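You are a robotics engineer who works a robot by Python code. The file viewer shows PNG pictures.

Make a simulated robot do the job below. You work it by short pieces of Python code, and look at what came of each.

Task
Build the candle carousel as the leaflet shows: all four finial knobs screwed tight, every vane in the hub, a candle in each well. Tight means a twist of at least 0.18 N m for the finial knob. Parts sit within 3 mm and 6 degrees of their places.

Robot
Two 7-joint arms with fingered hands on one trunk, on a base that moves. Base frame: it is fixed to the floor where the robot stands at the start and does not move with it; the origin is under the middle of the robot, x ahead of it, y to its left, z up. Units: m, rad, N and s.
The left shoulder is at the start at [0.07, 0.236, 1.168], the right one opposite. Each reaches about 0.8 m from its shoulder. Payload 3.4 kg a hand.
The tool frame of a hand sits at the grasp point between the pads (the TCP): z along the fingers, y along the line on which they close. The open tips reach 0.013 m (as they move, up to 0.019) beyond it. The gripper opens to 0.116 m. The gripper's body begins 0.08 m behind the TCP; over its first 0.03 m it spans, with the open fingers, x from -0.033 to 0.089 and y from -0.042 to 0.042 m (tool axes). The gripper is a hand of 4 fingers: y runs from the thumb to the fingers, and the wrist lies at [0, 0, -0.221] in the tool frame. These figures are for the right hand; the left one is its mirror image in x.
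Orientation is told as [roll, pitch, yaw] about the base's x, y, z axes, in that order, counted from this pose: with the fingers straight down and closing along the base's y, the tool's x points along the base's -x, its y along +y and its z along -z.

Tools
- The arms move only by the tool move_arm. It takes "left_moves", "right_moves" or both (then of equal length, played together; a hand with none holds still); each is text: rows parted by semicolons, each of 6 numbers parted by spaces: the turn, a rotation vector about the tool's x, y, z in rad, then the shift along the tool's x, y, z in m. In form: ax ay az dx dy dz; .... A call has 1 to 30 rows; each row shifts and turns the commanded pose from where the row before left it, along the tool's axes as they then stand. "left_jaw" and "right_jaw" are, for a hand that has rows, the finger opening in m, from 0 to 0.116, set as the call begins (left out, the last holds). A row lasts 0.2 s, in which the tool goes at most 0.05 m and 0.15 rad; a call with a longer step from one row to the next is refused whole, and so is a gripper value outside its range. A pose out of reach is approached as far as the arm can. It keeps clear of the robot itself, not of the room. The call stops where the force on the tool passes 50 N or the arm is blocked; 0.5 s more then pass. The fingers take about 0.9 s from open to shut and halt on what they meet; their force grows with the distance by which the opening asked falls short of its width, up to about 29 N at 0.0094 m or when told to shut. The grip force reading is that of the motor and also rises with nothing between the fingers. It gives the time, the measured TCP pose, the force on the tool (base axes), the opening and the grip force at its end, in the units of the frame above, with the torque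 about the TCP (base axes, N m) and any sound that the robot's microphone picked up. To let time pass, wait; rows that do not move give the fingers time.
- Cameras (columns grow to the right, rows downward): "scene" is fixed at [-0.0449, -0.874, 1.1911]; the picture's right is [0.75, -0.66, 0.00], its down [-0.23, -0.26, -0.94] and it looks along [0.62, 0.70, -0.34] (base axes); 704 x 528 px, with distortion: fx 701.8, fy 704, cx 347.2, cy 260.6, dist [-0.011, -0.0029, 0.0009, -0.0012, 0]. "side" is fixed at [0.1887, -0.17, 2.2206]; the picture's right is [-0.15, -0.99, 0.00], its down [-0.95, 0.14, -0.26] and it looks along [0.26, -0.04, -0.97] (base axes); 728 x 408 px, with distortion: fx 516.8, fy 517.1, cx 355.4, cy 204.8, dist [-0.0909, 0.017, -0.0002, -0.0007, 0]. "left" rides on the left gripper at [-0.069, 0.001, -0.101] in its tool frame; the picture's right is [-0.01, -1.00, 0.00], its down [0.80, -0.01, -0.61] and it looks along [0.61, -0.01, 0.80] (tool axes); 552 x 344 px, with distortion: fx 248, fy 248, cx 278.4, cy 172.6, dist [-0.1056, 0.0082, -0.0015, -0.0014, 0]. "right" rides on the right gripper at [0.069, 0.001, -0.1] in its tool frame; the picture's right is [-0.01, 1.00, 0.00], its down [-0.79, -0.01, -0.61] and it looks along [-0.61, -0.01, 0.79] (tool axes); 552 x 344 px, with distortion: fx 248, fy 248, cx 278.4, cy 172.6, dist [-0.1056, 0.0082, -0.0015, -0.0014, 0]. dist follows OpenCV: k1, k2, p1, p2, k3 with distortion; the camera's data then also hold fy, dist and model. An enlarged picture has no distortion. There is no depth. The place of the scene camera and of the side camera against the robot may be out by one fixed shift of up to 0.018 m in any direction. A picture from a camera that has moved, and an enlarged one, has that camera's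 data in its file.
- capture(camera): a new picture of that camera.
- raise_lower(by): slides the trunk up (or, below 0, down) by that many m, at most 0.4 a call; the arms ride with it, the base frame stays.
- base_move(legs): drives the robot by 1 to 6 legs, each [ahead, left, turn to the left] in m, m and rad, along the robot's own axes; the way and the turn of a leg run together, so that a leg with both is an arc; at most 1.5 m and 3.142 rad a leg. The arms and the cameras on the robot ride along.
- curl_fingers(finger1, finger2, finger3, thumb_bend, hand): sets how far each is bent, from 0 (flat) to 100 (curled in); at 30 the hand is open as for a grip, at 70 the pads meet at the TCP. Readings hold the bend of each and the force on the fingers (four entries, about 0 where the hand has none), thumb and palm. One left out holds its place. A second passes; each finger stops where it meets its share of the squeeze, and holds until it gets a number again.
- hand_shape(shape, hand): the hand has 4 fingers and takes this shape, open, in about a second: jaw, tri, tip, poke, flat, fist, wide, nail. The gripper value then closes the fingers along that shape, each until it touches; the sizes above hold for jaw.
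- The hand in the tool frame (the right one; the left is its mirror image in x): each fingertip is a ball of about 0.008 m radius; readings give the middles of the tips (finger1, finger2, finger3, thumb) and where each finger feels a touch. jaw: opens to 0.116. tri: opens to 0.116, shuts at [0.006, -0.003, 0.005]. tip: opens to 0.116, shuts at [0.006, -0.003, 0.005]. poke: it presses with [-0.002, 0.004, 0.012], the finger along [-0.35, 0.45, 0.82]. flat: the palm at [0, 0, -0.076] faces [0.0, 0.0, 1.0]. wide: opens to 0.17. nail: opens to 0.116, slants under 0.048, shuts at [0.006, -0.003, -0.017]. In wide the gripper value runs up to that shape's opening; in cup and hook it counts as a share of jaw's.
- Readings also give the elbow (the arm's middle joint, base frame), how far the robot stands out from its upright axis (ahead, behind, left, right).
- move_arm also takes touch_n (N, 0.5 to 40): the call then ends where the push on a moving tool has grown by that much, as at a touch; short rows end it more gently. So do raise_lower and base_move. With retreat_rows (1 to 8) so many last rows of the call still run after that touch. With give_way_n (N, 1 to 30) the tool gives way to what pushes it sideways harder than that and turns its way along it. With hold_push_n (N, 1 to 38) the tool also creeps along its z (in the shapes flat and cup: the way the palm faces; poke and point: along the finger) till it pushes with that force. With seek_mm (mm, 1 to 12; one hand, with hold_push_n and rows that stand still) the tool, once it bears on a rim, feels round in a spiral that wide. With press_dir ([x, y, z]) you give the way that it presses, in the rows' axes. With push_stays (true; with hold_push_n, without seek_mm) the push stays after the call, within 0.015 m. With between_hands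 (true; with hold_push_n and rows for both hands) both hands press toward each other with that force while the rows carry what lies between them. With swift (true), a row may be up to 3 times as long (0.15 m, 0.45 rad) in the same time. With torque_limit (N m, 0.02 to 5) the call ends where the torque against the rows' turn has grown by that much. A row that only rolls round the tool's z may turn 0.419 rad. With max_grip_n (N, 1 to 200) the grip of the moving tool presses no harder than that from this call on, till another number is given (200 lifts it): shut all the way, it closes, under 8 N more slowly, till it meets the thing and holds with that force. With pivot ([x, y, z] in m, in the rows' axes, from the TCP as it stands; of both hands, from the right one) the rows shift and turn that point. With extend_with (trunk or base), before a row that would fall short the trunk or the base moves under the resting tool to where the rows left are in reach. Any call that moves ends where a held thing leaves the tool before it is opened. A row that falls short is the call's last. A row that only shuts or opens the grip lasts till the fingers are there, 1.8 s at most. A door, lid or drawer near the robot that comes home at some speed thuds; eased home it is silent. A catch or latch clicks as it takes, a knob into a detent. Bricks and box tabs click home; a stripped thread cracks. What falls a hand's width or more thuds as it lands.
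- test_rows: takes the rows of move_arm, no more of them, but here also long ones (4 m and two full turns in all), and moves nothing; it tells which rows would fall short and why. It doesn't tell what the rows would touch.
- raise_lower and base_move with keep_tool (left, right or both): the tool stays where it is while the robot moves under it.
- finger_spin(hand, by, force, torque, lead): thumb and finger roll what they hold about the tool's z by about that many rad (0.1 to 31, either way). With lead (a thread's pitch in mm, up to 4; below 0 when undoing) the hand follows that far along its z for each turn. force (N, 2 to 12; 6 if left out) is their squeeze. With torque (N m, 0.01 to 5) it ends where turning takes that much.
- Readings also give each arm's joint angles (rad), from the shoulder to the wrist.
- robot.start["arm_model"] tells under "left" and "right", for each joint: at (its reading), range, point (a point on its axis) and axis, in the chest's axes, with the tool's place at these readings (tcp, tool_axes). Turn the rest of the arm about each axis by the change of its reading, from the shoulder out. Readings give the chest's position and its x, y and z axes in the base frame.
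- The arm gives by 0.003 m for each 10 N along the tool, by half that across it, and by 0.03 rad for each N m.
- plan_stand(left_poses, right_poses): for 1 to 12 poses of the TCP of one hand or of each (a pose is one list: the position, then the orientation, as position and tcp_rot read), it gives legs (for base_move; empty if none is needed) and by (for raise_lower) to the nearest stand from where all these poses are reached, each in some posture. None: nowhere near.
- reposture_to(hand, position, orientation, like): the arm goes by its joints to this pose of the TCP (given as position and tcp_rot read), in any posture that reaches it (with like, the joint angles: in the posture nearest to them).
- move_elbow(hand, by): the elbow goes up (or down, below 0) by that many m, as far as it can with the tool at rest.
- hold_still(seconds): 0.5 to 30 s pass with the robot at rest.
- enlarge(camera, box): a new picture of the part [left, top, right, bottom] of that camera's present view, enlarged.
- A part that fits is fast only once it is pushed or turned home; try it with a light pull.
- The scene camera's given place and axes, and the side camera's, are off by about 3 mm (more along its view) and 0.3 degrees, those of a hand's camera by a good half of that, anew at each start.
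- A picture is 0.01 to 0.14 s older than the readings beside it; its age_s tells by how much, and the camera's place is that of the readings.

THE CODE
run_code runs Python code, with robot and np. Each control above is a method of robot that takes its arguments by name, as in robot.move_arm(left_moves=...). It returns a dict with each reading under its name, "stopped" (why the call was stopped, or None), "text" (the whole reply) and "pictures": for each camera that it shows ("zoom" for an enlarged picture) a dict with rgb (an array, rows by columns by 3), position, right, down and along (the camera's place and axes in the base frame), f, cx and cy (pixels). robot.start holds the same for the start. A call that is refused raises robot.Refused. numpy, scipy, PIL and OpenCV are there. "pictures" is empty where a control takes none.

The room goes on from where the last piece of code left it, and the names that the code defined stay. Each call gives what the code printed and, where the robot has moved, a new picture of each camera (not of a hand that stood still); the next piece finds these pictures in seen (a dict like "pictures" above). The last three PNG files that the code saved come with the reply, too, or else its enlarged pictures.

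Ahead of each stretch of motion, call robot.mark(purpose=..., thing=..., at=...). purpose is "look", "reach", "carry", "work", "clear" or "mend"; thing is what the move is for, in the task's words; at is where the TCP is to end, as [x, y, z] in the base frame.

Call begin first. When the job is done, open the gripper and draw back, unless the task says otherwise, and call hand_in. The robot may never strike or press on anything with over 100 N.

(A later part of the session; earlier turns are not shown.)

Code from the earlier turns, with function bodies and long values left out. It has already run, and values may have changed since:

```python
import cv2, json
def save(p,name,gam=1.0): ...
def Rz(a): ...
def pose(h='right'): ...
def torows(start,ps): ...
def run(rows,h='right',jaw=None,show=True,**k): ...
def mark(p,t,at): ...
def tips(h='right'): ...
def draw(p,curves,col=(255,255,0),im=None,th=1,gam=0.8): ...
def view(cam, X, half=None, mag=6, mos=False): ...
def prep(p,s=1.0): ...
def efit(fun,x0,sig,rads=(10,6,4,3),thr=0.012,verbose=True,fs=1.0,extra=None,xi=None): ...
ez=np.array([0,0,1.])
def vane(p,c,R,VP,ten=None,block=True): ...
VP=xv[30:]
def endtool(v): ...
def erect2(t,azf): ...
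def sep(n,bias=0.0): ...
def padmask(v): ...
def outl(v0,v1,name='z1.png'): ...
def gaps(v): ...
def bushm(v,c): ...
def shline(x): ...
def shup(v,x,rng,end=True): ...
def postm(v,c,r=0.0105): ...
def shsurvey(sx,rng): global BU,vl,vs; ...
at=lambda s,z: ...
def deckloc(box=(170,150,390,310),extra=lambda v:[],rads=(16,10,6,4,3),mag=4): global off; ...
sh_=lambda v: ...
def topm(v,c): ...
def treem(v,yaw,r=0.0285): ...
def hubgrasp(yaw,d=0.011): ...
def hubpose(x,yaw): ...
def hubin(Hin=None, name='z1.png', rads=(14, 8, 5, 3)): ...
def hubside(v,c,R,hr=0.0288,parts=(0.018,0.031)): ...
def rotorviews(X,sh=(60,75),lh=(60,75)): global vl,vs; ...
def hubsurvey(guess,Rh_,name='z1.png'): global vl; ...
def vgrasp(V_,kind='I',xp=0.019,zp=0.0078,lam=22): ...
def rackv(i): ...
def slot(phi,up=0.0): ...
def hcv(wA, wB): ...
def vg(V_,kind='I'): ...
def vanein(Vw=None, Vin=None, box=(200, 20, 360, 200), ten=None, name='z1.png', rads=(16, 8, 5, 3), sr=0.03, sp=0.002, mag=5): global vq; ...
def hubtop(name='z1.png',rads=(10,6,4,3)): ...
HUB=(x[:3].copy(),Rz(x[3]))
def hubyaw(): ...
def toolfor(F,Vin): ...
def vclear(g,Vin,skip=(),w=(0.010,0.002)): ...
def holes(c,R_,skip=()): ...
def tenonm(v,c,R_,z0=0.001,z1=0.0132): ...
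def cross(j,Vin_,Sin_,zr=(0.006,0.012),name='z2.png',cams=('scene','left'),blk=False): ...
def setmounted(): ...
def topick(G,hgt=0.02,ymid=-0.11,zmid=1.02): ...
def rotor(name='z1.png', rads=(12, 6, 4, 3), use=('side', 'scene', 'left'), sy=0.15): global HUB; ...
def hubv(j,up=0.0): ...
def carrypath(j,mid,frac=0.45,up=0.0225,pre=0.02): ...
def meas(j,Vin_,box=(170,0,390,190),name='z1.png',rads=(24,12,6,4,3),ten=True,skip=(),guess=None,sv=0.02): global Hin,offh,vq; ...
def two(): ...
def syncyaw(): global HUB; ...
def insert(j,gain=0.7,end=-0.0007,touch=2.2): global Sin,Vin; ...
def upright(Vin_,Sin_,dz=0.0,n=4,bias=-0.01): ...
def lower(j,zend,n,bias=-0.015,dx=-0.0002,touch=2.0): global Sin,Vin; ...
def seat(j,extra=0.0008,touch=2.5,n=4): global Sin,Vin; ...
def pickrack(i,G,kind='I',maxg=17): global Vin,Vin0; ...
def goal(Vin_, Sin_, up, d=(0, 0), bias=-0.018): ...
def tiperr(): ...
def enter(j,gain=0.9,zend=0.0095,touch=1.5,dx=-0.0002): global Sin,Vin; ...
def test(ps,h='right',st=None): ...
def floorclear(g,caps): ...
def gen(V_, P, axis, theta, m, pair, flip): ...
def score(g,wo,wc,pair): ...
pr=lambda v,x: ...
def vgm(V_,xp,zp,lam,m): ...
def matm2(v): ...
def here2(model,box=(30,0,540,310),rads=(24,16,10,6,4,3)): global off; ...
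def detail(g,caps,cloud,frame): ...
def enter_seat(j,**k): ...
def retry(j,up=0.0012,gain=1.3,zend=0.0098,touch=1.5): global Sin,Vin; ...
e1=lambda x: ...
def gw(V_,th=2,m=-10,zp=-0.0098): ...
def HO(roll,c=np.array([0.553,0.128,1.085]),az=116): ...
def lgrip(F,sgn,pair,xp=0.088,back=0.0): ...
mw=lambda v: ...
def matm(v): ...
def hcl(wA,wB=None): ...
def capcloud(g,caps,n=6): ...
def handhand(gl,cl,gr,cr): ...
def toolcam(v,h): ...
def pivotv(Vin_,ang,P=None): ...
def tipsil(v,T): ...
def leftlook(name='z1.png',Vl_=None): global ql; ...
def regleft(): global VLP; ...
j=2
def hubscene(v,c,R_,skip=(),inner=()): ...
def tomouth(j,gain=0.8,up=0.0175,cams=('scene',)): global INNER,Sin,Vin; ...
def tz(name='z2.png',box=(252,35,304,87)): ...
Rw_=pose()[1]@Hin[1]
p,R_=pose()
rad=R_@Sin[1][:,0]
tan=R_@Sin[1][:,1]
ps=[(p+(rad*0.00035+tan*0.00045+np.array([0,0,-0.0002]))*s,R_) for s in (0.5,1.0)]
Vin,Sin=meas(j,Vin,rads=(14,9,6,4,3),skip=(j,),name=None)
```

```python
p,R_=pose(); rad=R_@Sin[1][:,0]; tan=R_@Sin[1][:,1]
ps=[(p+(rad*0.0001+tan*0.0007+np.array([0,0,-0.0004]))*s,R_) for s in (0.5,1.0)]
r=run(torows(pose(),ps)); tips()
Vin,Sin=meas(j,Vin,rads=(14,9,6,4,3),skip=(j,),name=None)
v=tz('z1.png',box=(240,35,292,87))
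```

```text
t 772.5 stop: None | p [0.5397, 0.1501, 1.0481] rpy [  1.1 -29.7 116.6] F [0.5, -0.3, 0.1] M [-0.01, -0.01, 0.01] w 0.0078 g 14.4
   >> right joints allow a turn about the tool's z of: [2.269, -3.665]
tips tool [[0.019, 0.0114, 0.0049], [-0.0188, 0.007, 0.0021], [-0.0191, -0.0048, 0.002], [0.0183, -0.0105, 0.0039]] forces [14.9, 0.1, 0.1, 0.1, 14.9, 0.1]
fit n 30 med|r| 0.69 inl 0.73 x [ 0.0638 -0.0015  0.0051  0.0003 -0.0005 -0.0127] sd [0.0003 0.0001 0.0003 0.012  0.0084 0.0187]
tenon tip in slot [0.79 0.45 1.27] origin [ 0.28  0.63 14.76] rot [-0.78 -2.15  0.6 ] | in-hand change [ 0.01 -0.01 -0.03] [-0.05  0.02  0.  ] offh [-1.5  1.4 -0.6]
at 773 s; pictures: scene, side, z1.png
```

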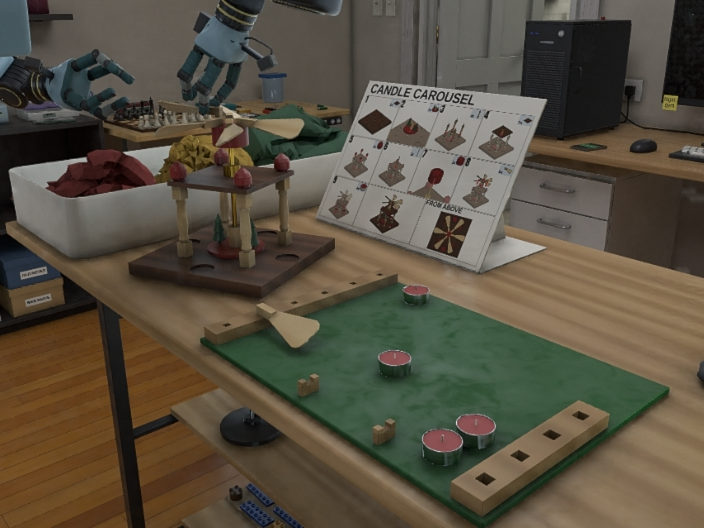

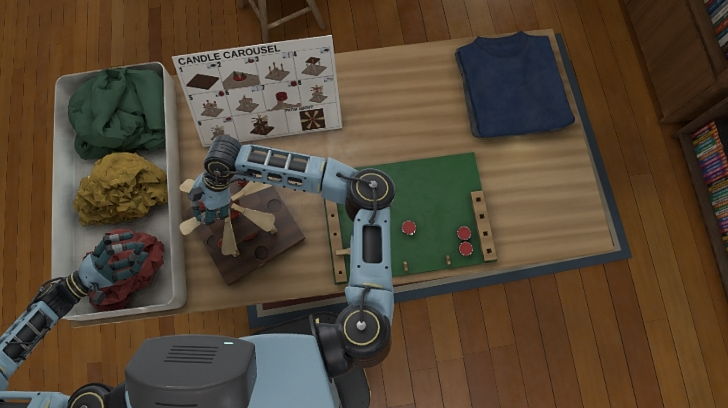

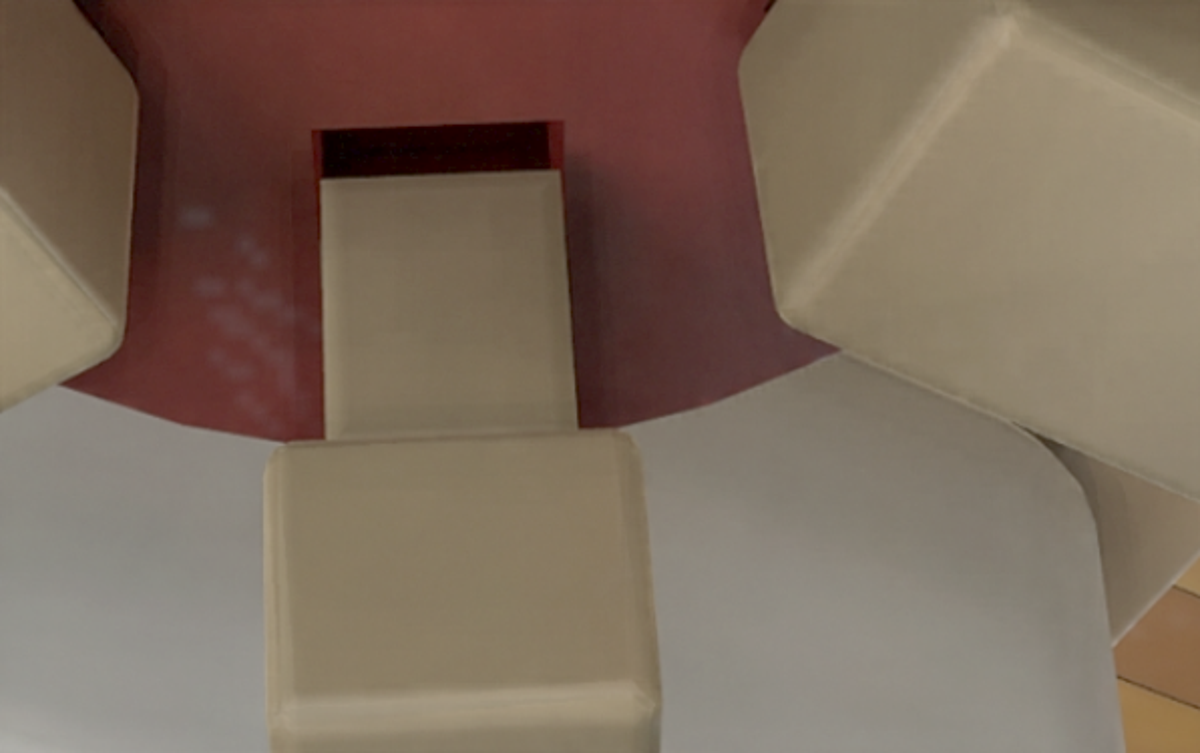

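```python
def cross2(j,name='z2.png'):
    rel=(Sin[1].T@(Vin[0]-Sin[0]),Sin[1].T@Vin[1])
    v=view('scene',HUB[0]+[0,0,0.008],half=(45,32),mag=6); prep(v,1.0)
    r_=np.cross(HUB[0]-v['position'],ez); r_/=np.linalg.norm(r_)
    hm=lambda x:hubside(v,HUB[0]+x[0]*r_+x[1]*ez,HUB[1],parts=(0.002,0.031))
    xh=efit(lambda x:[(v,hm(x))],[0,0],[0.002]*2,rads=(10,5,3),verbose=False)
    Rs=HUB[1]@Rz(j*np.pi/3); cs=HUB[0]+xh[0]*r_+xh[1]*ez+Rs@[0.019,0,0]; c0=cs+Rs@rel[0]; Rv=Rs@rel[1]
    tm=lambda x:vane(v,c0+x[0]*r_+x[1]*ez,Rv,VP,None)[:6]
    xv=efit(lambda x:[(v,tm(x))],[0,0],[0.002]*2,rads=(7,4,3),verbose=True,thr=0.006)
    print('dir',np.round(Rs.T@r_,2),'correction to hand-cam estimate (lat,z)',np.round(1000*xv,2),'hub shift',np.round(1000*xh,2),'hand cam tip',np.round(1000*tiperr(),2))
    save(cv2.resize(draw(v,tm(xv),col=(0,255,255),im=draw(v,hm(xh),gam=0.7)),None,fx=2,fy=2,interpolation=cv2.INTER_CUBIC),name)
Vin,Sin=meas(j,Vin,rads=(14,9,6,4,3),name='z1.png')
cross2(j)
```

```text
fit n 50 med|r| 0.41 inl 0.76 x [ 0.0636 -0.0016  0.0053 -0.0066 -0.0035  0.0158] sd [0.0001 0.0001 0.0002 0.007  0.0061 0.0065]
tenon tip in slot [ 0.47 -0.1   1.48] origin [-0.14  0.12 14.97] rot [-0.92 -2.57 -1.02] | in-hand change [ 0.02 -0.01 -0.01] [-0.06 -0.01  0.02] offh [-1.4  1.2 -0.5]
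fit n 33 med|r| 0.43 inl 0.82 x [-0.0008 -0.0002] sd [0.0002 0.0001]
dir [-0.86 -0.51  0.  ] correction to hand-cam estimate (lat,z) [-0.85 -0.16] hub shift [-0.07  0.04] hand cam tip [ 0.47 -0.1   1.48]
at 773 s; pictures: z1.png, z2.png
```

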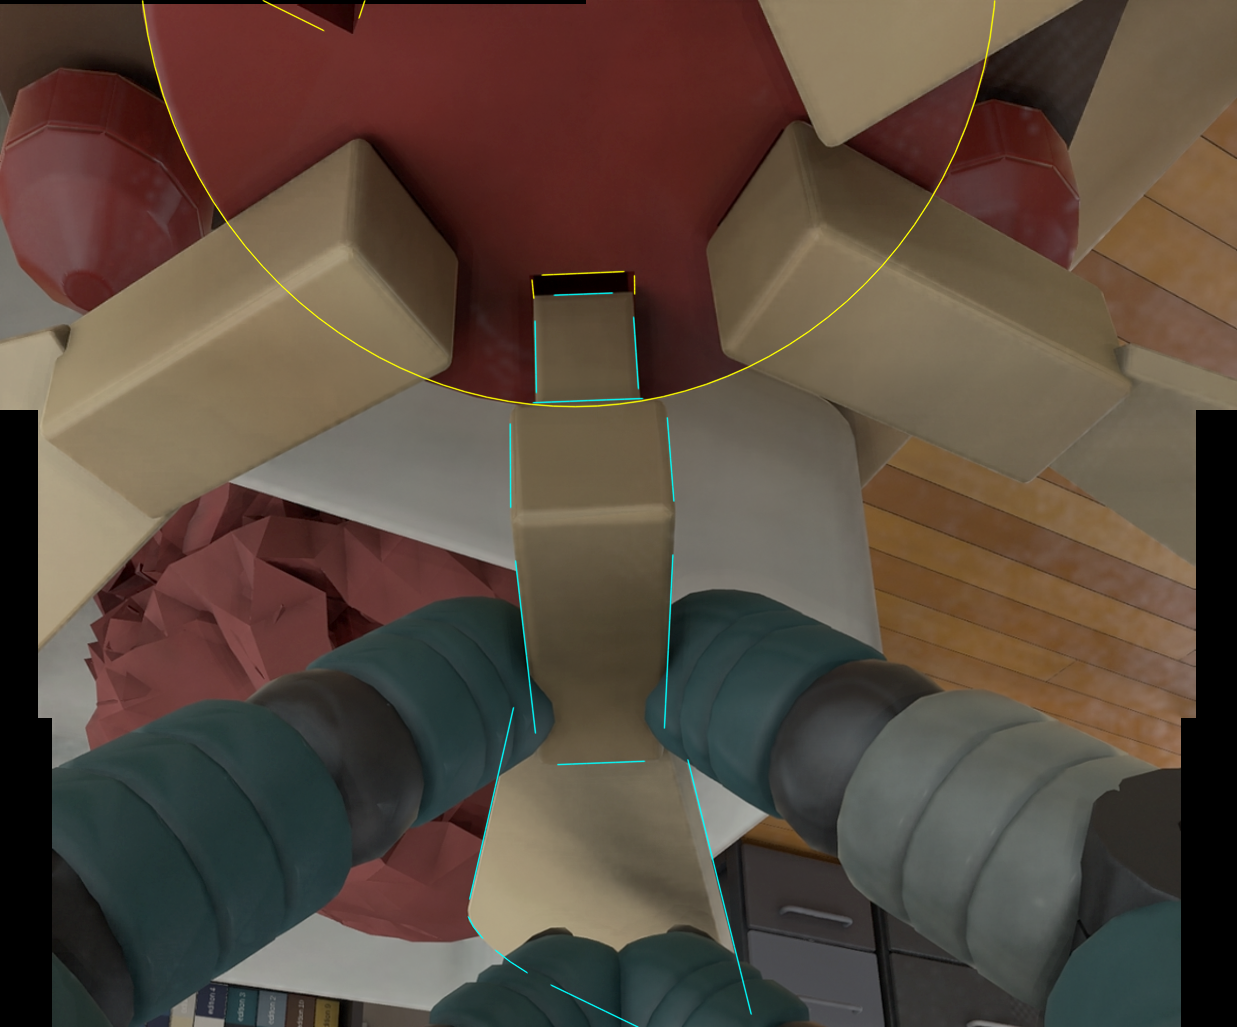

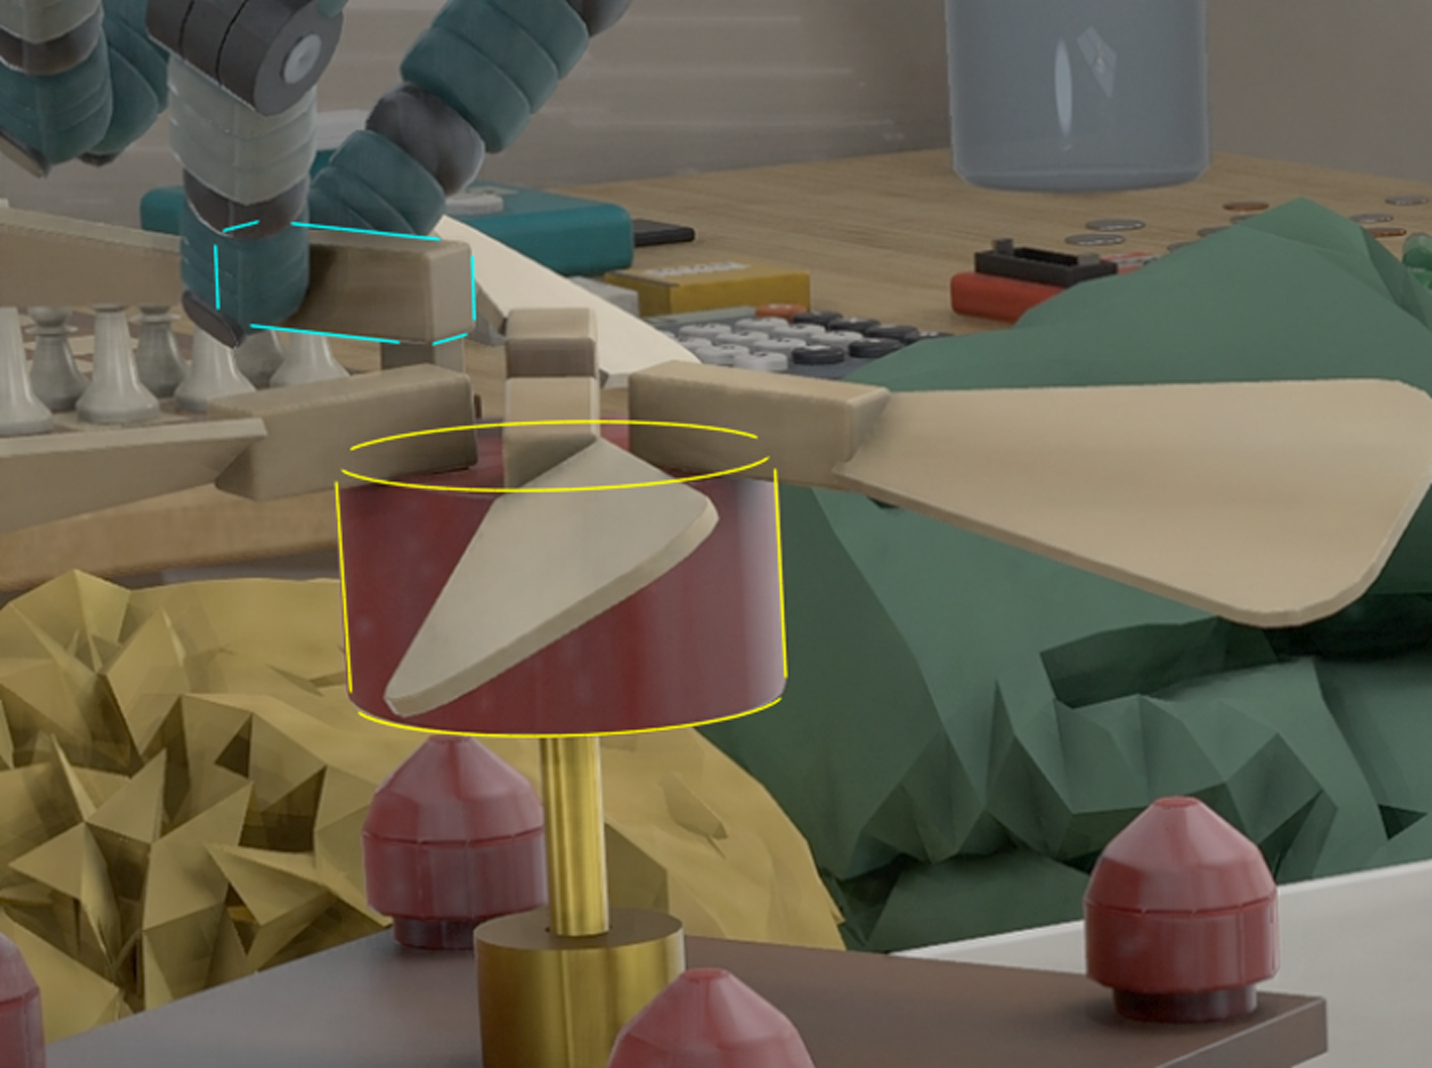

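```python
p,R_=pose(); rad=R_@Sin[1][:,0]; tan=R_@Sin[1][:,1]
ps=[(p+(-rad*0.0005+np.array([0,0,-0.0011]))*s,R_) for s in (0.5,1.0)]
r=run(torows(pose(),ps)); tips()
Vin,Sin=meas(j,Vin,rads=(14,9,6,4,3),skip=(j,),name=None)
v=tz('z1.png',box=(240,35,292,87)); cross2(j)
```

```text
t 773.0 stop: None | p [0.5396, 0.1498, 1.0477] rpy [  1.1 -29.7 116.6] F [-0.8, -0.2, -0.1] M [0.02, 0.02, 0.0] w 0.0078 g 15.0
   >> right joints allow a turn about the tool's z of: [2.269, -3.665]
tips tool [[0.019, 0.0114, 0.0049], [-0.0188, 0.007, 0.0021], [-0.0191, -0.0048, 0.002], [0.0183, -0.0105, 0.0039]] forces [14.9, 0.0, 0.1, 0.0, 14.9, 0.1]
fit n 26 med|r| 0.5 inl 0.96 x [ 0.0632 -0.0016  0.0047  0.0085 -0.0056 -0.0155] sd [0.0002 0.0001 0.0002 0.0109 0.0067 0.0152]
tenon tip in slot [0.48 0.59 0.48] origin [ 0.02  0.67 13.97] rot [-0.37 -1.94  0.78] | in-hand change [ 0.02 -0.    0.01] [-0.02 -0.05  0.01] offh [-1.3  1.4 -0.9]
fit n 34 med|r| 0.54 inl 0.74 x [-0.0002  0.0003] sd [0.0001 0.0001]
dir [-0.86 -0.51  0.  ] correction to hand-cam estimate (lat,z) [-0.16  0.26] hub shift [-0.07  0.02] hand cam tip [0.48 0.59 0.48]
at 773 s; pictures: scene, side, z1.png, z2.png
```

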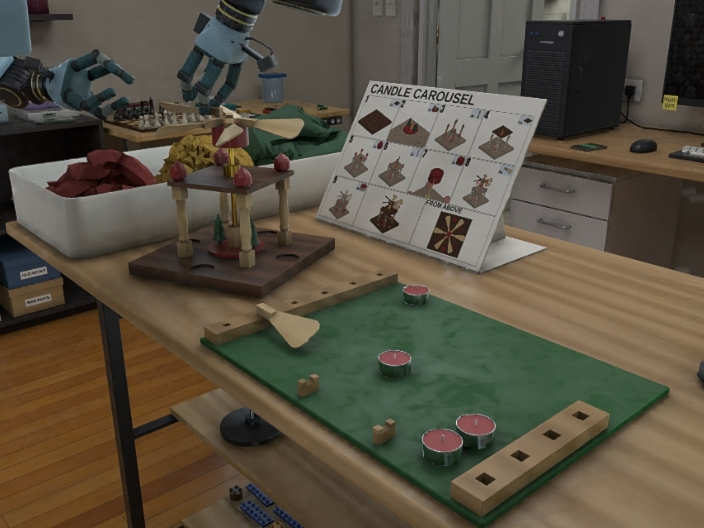

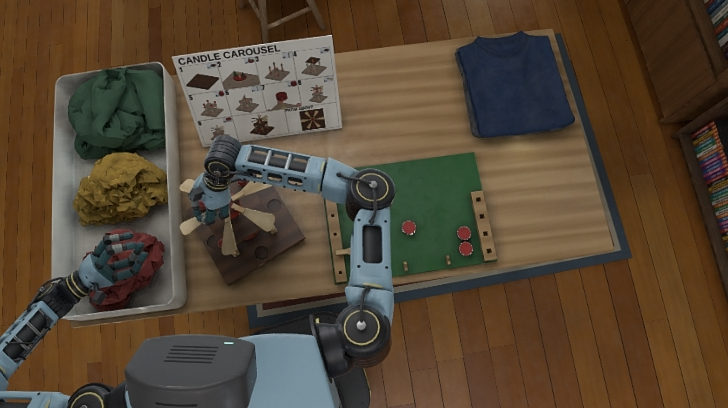

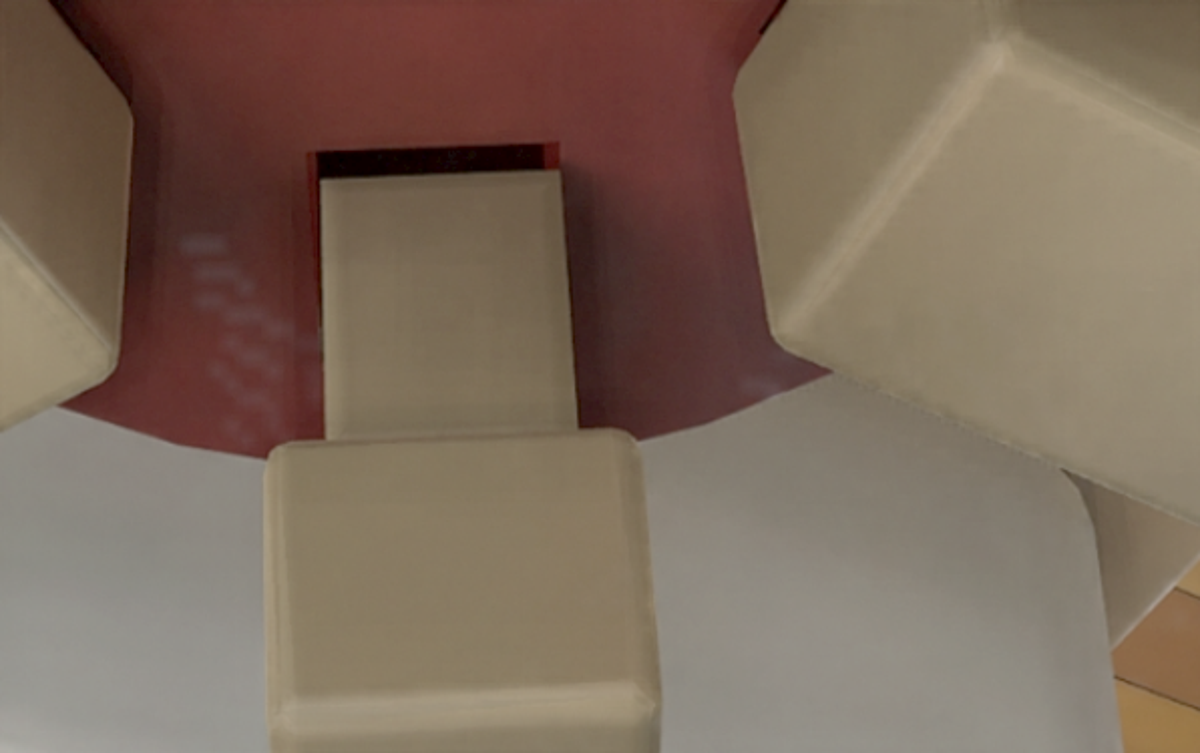

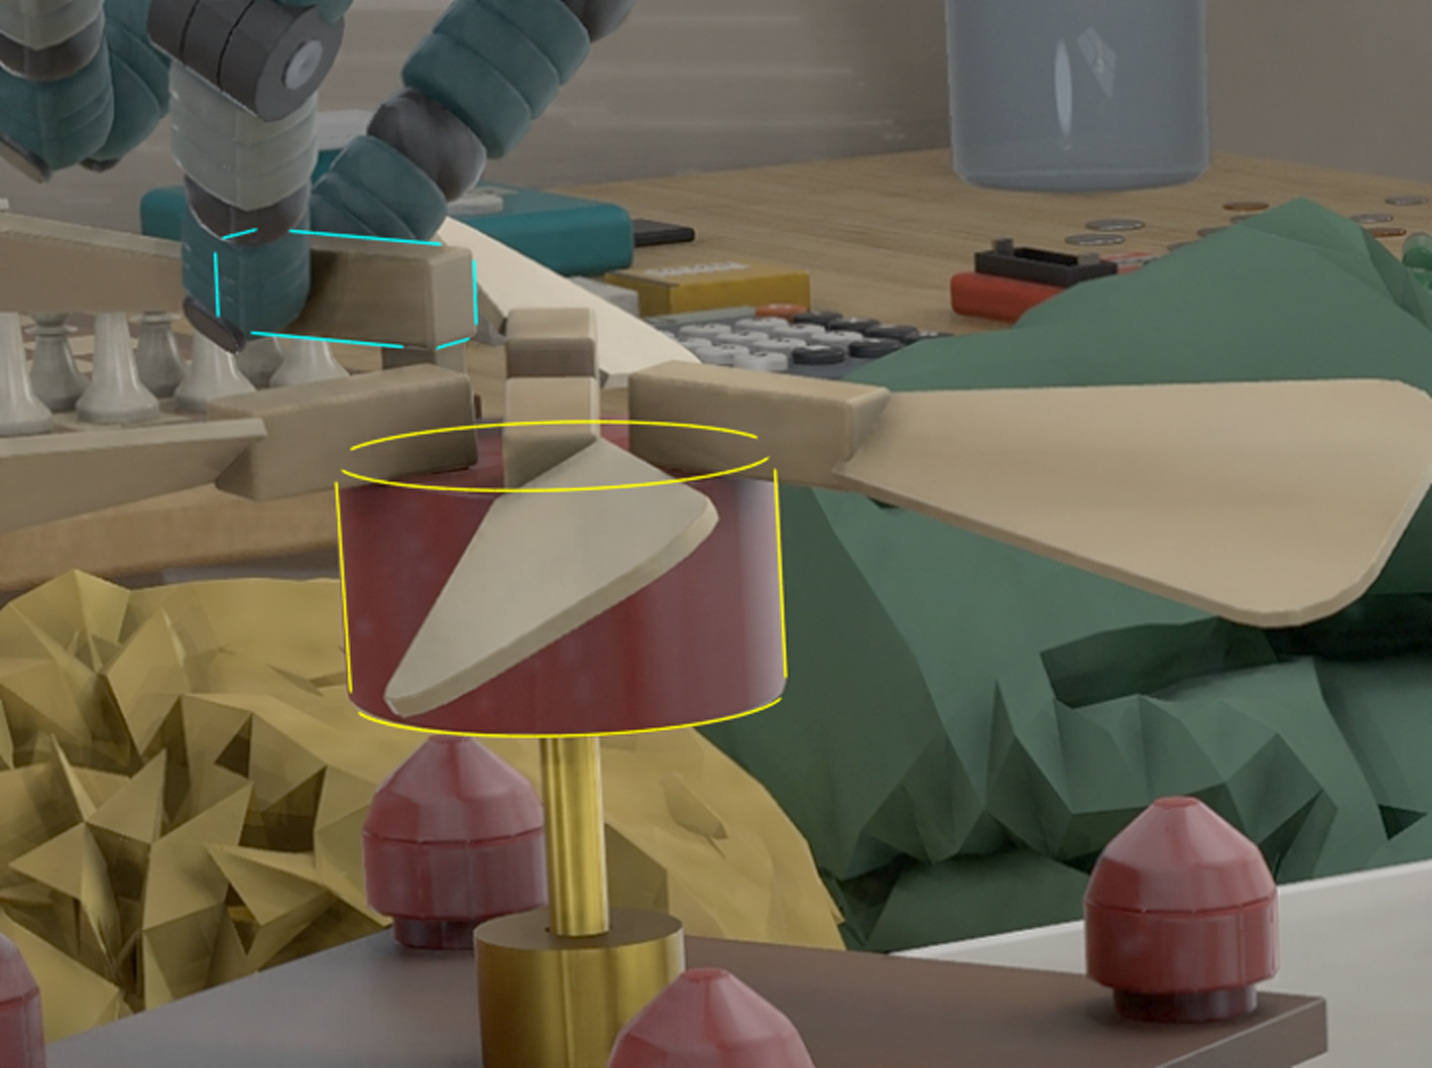

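```python
p,R_=pose(); rad=R_@Sin[1][:,0]; tan=R_@Sin[1][:,1]
d=-rad*0.00035-tan*0.00035
ps=[(p+d*a+np.array([0,0,-z]),R_) for a,z in ((0.8,0.0003),(1,0.0008),(1.1,0.0015),(1.2,0.0024),(1.3,0.0034),(1.4,0.0044))]
mark('work','vane',goal(Vin,Sin,0)[0])
r=run(torows(pose(),ps),touch_n=1.5); tips()
Vin,Sin=meas(j,Vin,rads=(20,14,9,6,4,3),skip=(j,),name=None,ten=False,sv=0.05)
v=tz('z1.png',box=(240,35,292,87)); cross2(j)
```

```text
t 774.5 stop: stopped in row 5 (right hand): the force on the tool changed by as much as was asked; the commanded pose now lies on the row's line, as far along as the tool got | p [0.5411, 0.1491, 1.0465] rpy [  1.1 -29.6 116.6] F [0.2, 0.1, -0.2] M [0.0, 0.0, 0.02] w 0.0078 g 15.2
   >> right joints allow a turn about the tool's z of: [2.269, -3.665] / stopped in row 5 (right hand): the force on the tool changed by as much as was asked; the commanded pose now lies on the row's line, as far along as the tool got
tips tool [[0.019, 0.0114, 0.0049], [-0.0188, 0.007, 0.0021], [-0.0191, -0.0048, 0.002], [0.0183, -0.0105, 0.0039]] forces [14.7, 0.1, 0.0, 0.0, 14.9, 0.1]
fit n 29 med|r| 0.48 inl 0.97 x [ 0.0623 -0.002   0.0037  0.0036 -0.0109 -0.0035] sd [0.0002 0.0001 0.0002 0.0095 0.0052 0.0102]
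tenon tip in slot [ 0.69  0.67 -0.72] origin [ 0.36  0.74 12.77] rot [-0.29 -1.43  0.28] | in-hand change [-0.53 -0.06  0.39] [-0.03  0.79  0.19] offh [-3.1  1.8 -1. ]
fit n 34 med|r| 0.22 inl 0.94 x [0.0002 0.0003] sd [0.0001 0.0001]
dir [-0.86 -0.51  0.  ] correction to hand-cam estimate (lat,z) [0.18 0.33] hub shift [0.42 0.11] hand cam tip [ 0.69  0.67 -0.72]
at 774 s; pictures: scene, side, z1.png, z2.png
```

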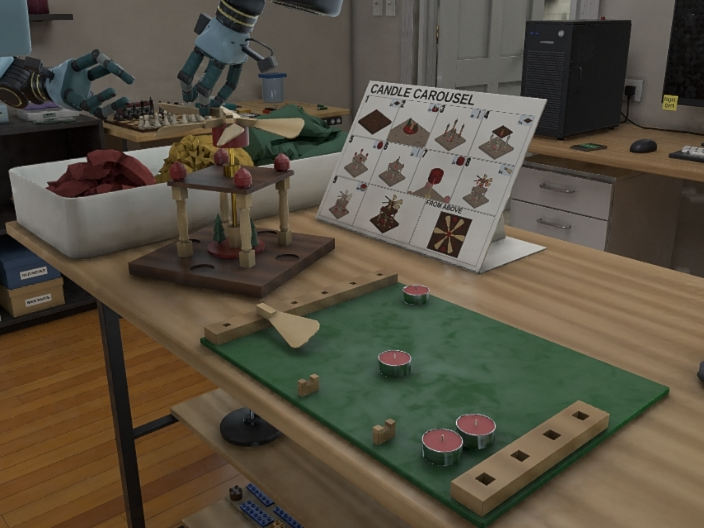

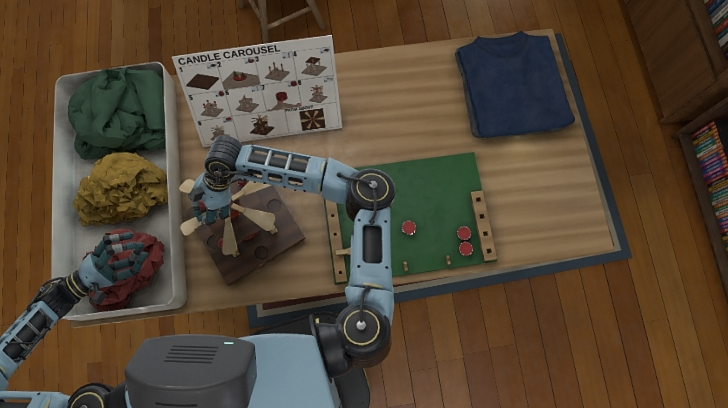

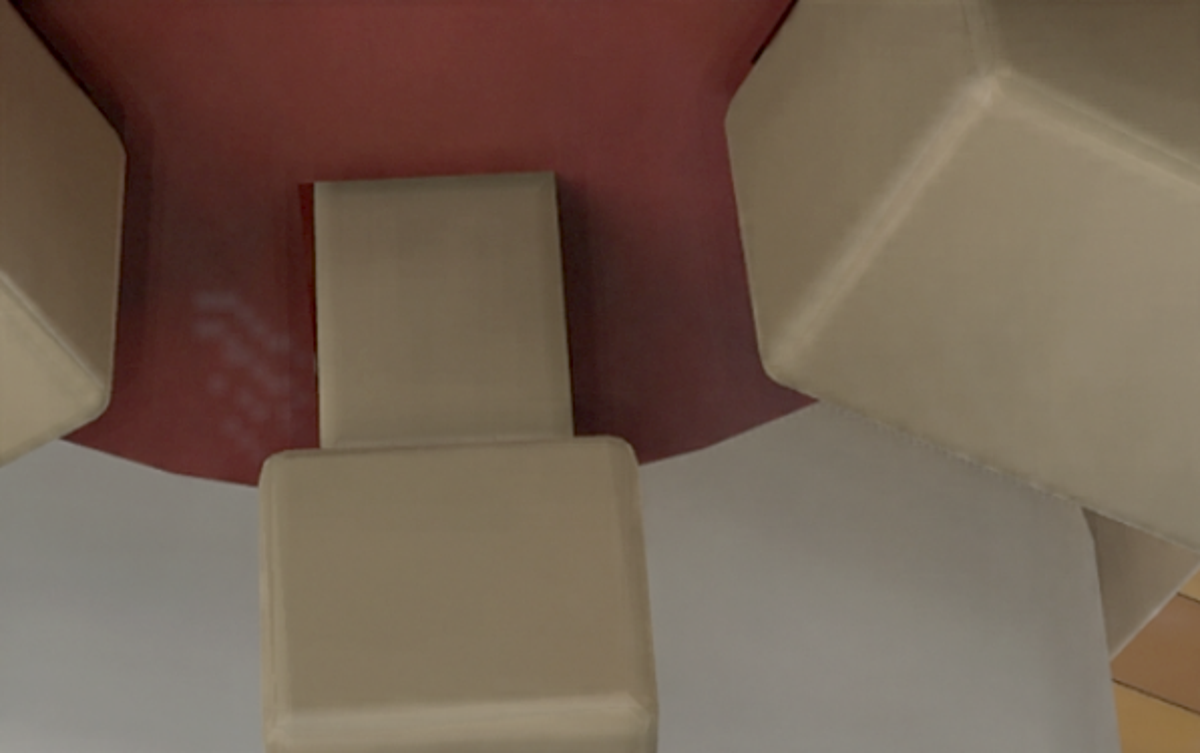

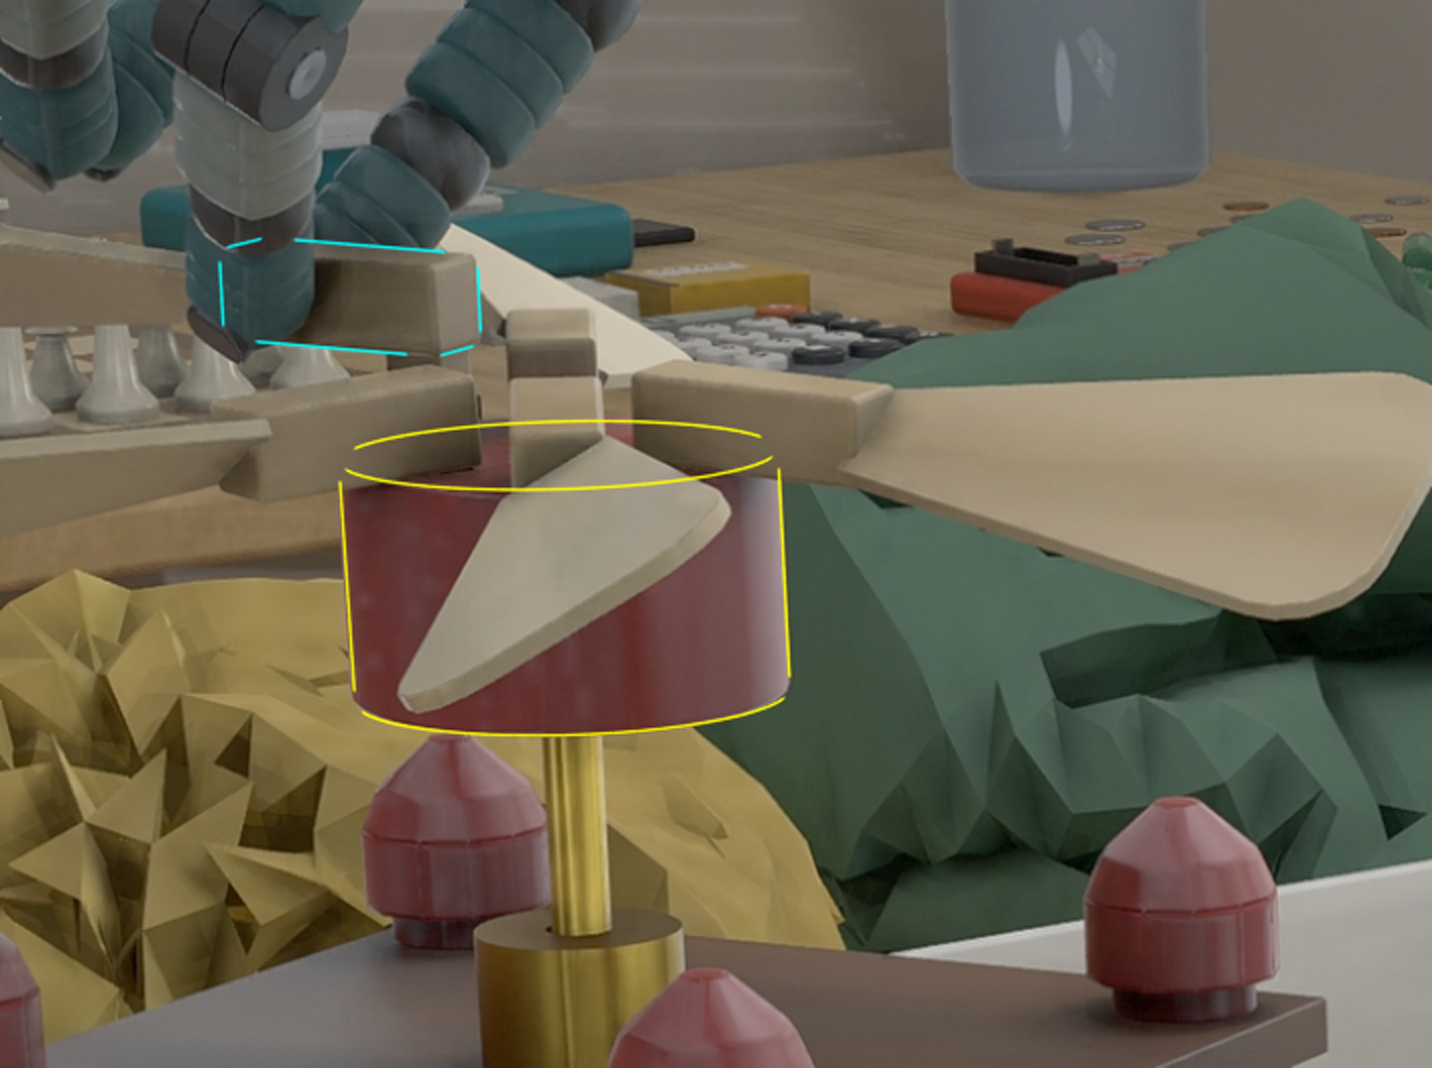

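```python
def nudge(dr,dt,dz,n=2,touch=None,look=True):
    global Vin,Sin
    p,R_=pose(); rad=R_@Sin[1][:,0]; tan=R_@Sin[1][:,1]
    ps=[(p+((rad*dr+tan*dt)*(s**2 if dz>0 else s**0.5)+np.array([0,0,dz])*s)*0.001,R_) for s in np.linspace(0,1,n+1)[1:]]
    r=run(torows(pose(),ps),**({'touch_n':touch} if touch else {})); tips()
    Vin,Sin=meas(j,Vin,rads=(20,14,9,6,4,3),skip=(j,),name=None,ten=False,sv=0.05)
    tz('z1.png',box=(240,35,292,87)); cross2(j,name='z9.png'); import os; os.remove('z9.png'); return r
mark('mend','vane',goal(Vin,Sin,0)[0])
offh=np.array([-0.002,0.0015,-0.001])
r=nudge(0.2,-0.3,1.0)
```

```text
t 775.4 stop: None | p [0.5414, 0.1496, 1.0467] rpy [  1.1 -29.7 116.6] F [-0.3, 0.1, 0.5] M [0.02, 0.01, 0.04] w 0.0078 g 14.2
   >> right joints allow a turn about the tool's z of: [2.269, -3.665]
tips tool [[0.0191, 0.0096, 0.0043], [-0.0188, 0.007, 0.0021], [-0.0191, -0.0048, 0.002], [0.0181, -0.0126, 0.0044]] forces [15.0, 0.0, 0.1, 0.0, 15.0, 0.0]
fit n 30 med|r| 0.36 inl 0.93 x [ 0.0622 -0.0014  0.0041  0.011  -0.0061 -0.0125] sd [0.0002 0.0001 0.0002 0.0096 0.0049 0.0101]
tenon tip in slot [ 0.91  0.2  -1.11] origin [ 0.45  0.16 12.38] rot [ 0.15 -1.98  0.94] | in-hand change [-0.05 -0.17  0.62] [ 0.46 -0.94  0.14] offh [-2.7  1.2 -0.8]
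fit n 35 med|r| 0.25 inl 0.89 x [0.0007 0.001 ] sd [0.0002 0.0001]
dir [-0.86 -0.51  0.  ] correction to hand-cam estimate (lat,z) [0.74 0.96] hub shift [ 0.22 -0.11] hand cam tip [ 0.91  0.2  -1.11]
at 775 s; pictures: scene, side, z1.png
```

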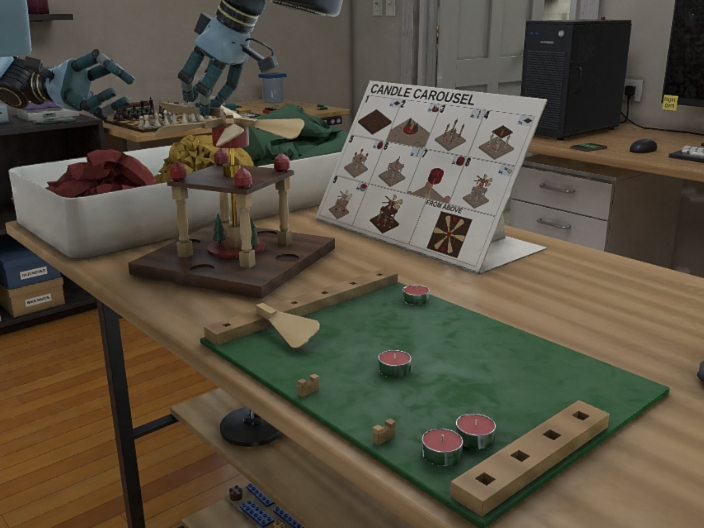

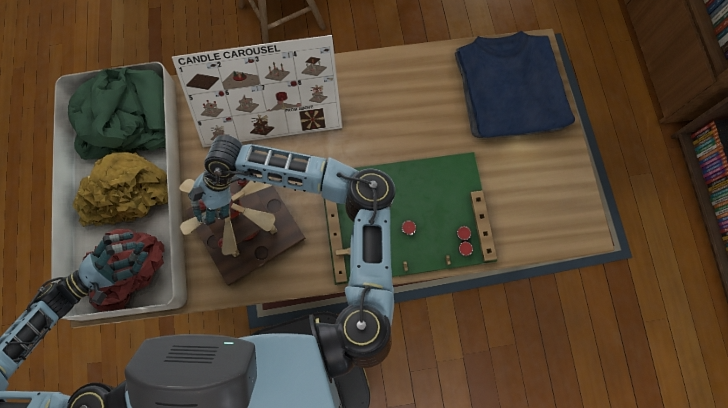

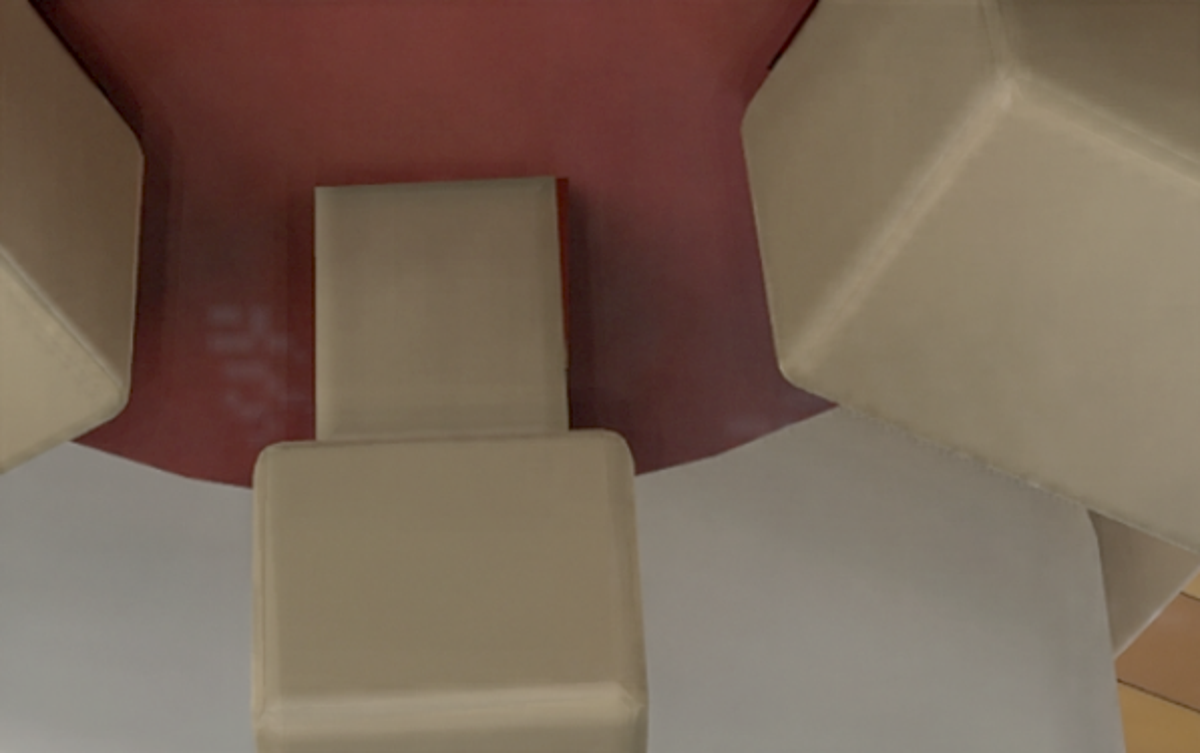

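```python
mark('work','vane',goal(Vin,Sin,0)[0])
r=nudge(0.35,0.3,-4.0,n=5,touch=2.0)
```

```text
t 777.0 stop: None | p [0.5407, 0.1489, 1.0422] rpy [  1.1 -29.7 116.6] F [0.0, 0.7, 0.5] M [0.04, 0.01, 0.02] w 0.0077 g 14.6
   >> right joints allow a turn about the tool's z of: [2.269, -3.665]
tips tool [[0.0191, 0.0096, 0.0043], [-0.0188, 0.007, 0.0021], [-0.0191, -0.0048, 0.002], [0.0181, -0.0126, 0.0044]] forces [15.0, 0.0, 0.0, 0.0, 15.0, 0.0]
fit n 28 med|r| 0.32 inl 0.96 x [ 0.0604 -0.0011  0.0005  0.0155  0.0002 -0.0169] sd [0.0002 0.0001 0.0002 0.011  0.006  0.012 ]
tenon tip in slot [ 1.16  0.22 -5.34] origin [0.79 0.16 8.15] rot [ 0.24 -1.6   1.17] | in-hand change [-0.01  0.01  0.05] [ 0.26 -0.03 -0.03] offh [-1.9  2.2 -0.4]
fit n 38 med|r| 0.57 inl 0.82 x [0.001  0.0011] sd [0.0001 0.0001]
dir [-0.86 -0.51  0.  ] correction to hand-cam estimate (lat,z) [1.01 1.13] hub shift [ 0.1  -0.09] hand cam tip [ 1.16  0.22 -5.34]
at 777 s; pictures: scene, right, side, z1.png
```

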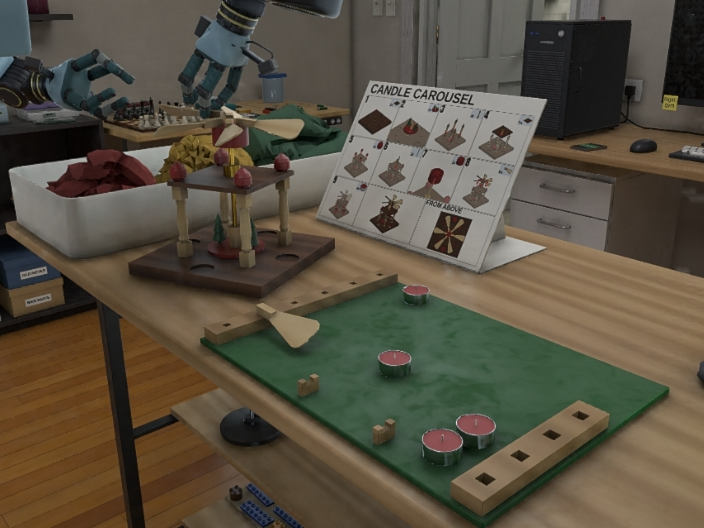

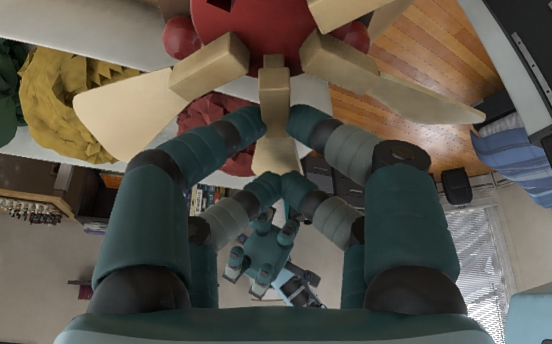

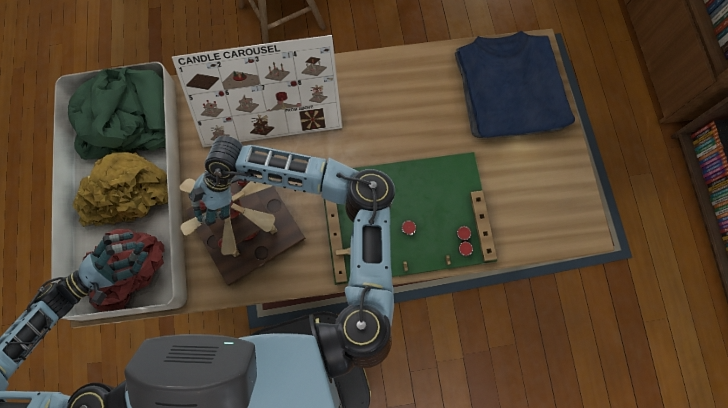

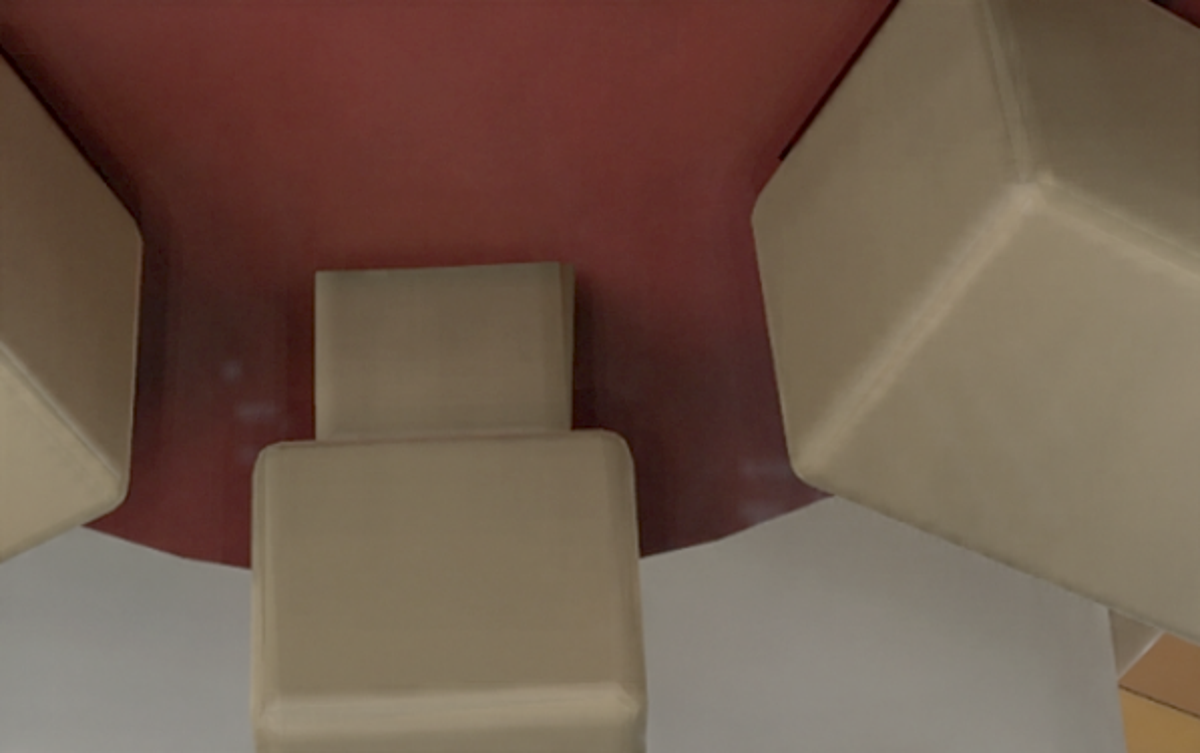

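```python
seat(j,extra=0.0017,n=5)
cross2(j,name='z3.png')
```

```text
t 778.7 stop: None | p [0.5407, 0.1505, 1.0337] rpy [  1.1 -29.6 116.6] F [0.0, 0.4, 1.6] M [-0.01, 0.0, -0.02] w 0.0077 g 14.9
   >> right joints allow a turn about the tool's z of: [2.269, -3.665]
tips tool [[0.0191, 0.0096, 0.0043], [-0.0188, 0.007, 0.0021], [-0.0191, -0.0048, 0.002], [0.0181, -0.0126, 0.0044]] forces [15.2, 0.0, 0.1, 0.0, 15.0, 0.1]
fit n 40 med|r| 0.67 inl 0.78 x [ 0.057  -0.0005 -0.0087 -0.0151 -0.0435  0.0077] sd [0.0001 0.0001 0.0002 0.006  0.0044 0.0079]
tenon tip in slot [  2.44  -0.27 -13.32] origin [ 1.83 -0.66  0.16] rot [ 1.66 -2.57 -0.37] | in-hand change [ 0.01  0.06 -0.92] [ 0.15  1.67 -0.13] offh [-2.3  2.3 -1.7]
fit n 31 med|r| 0.71 inl 0.61 x [0.0004 0.0005] sd [0.0002 0.0001]
dir [-0.86 -0.51  0.  ] correction to hand-cam estimate (lat,z) [0.44 0.46] hub shift [0.27 0.38] hand cam tip [  2.44  -0.27 -13.32]
at 779 s; pictures: scene, right, side, z1.png, z2.png, z3.png
```

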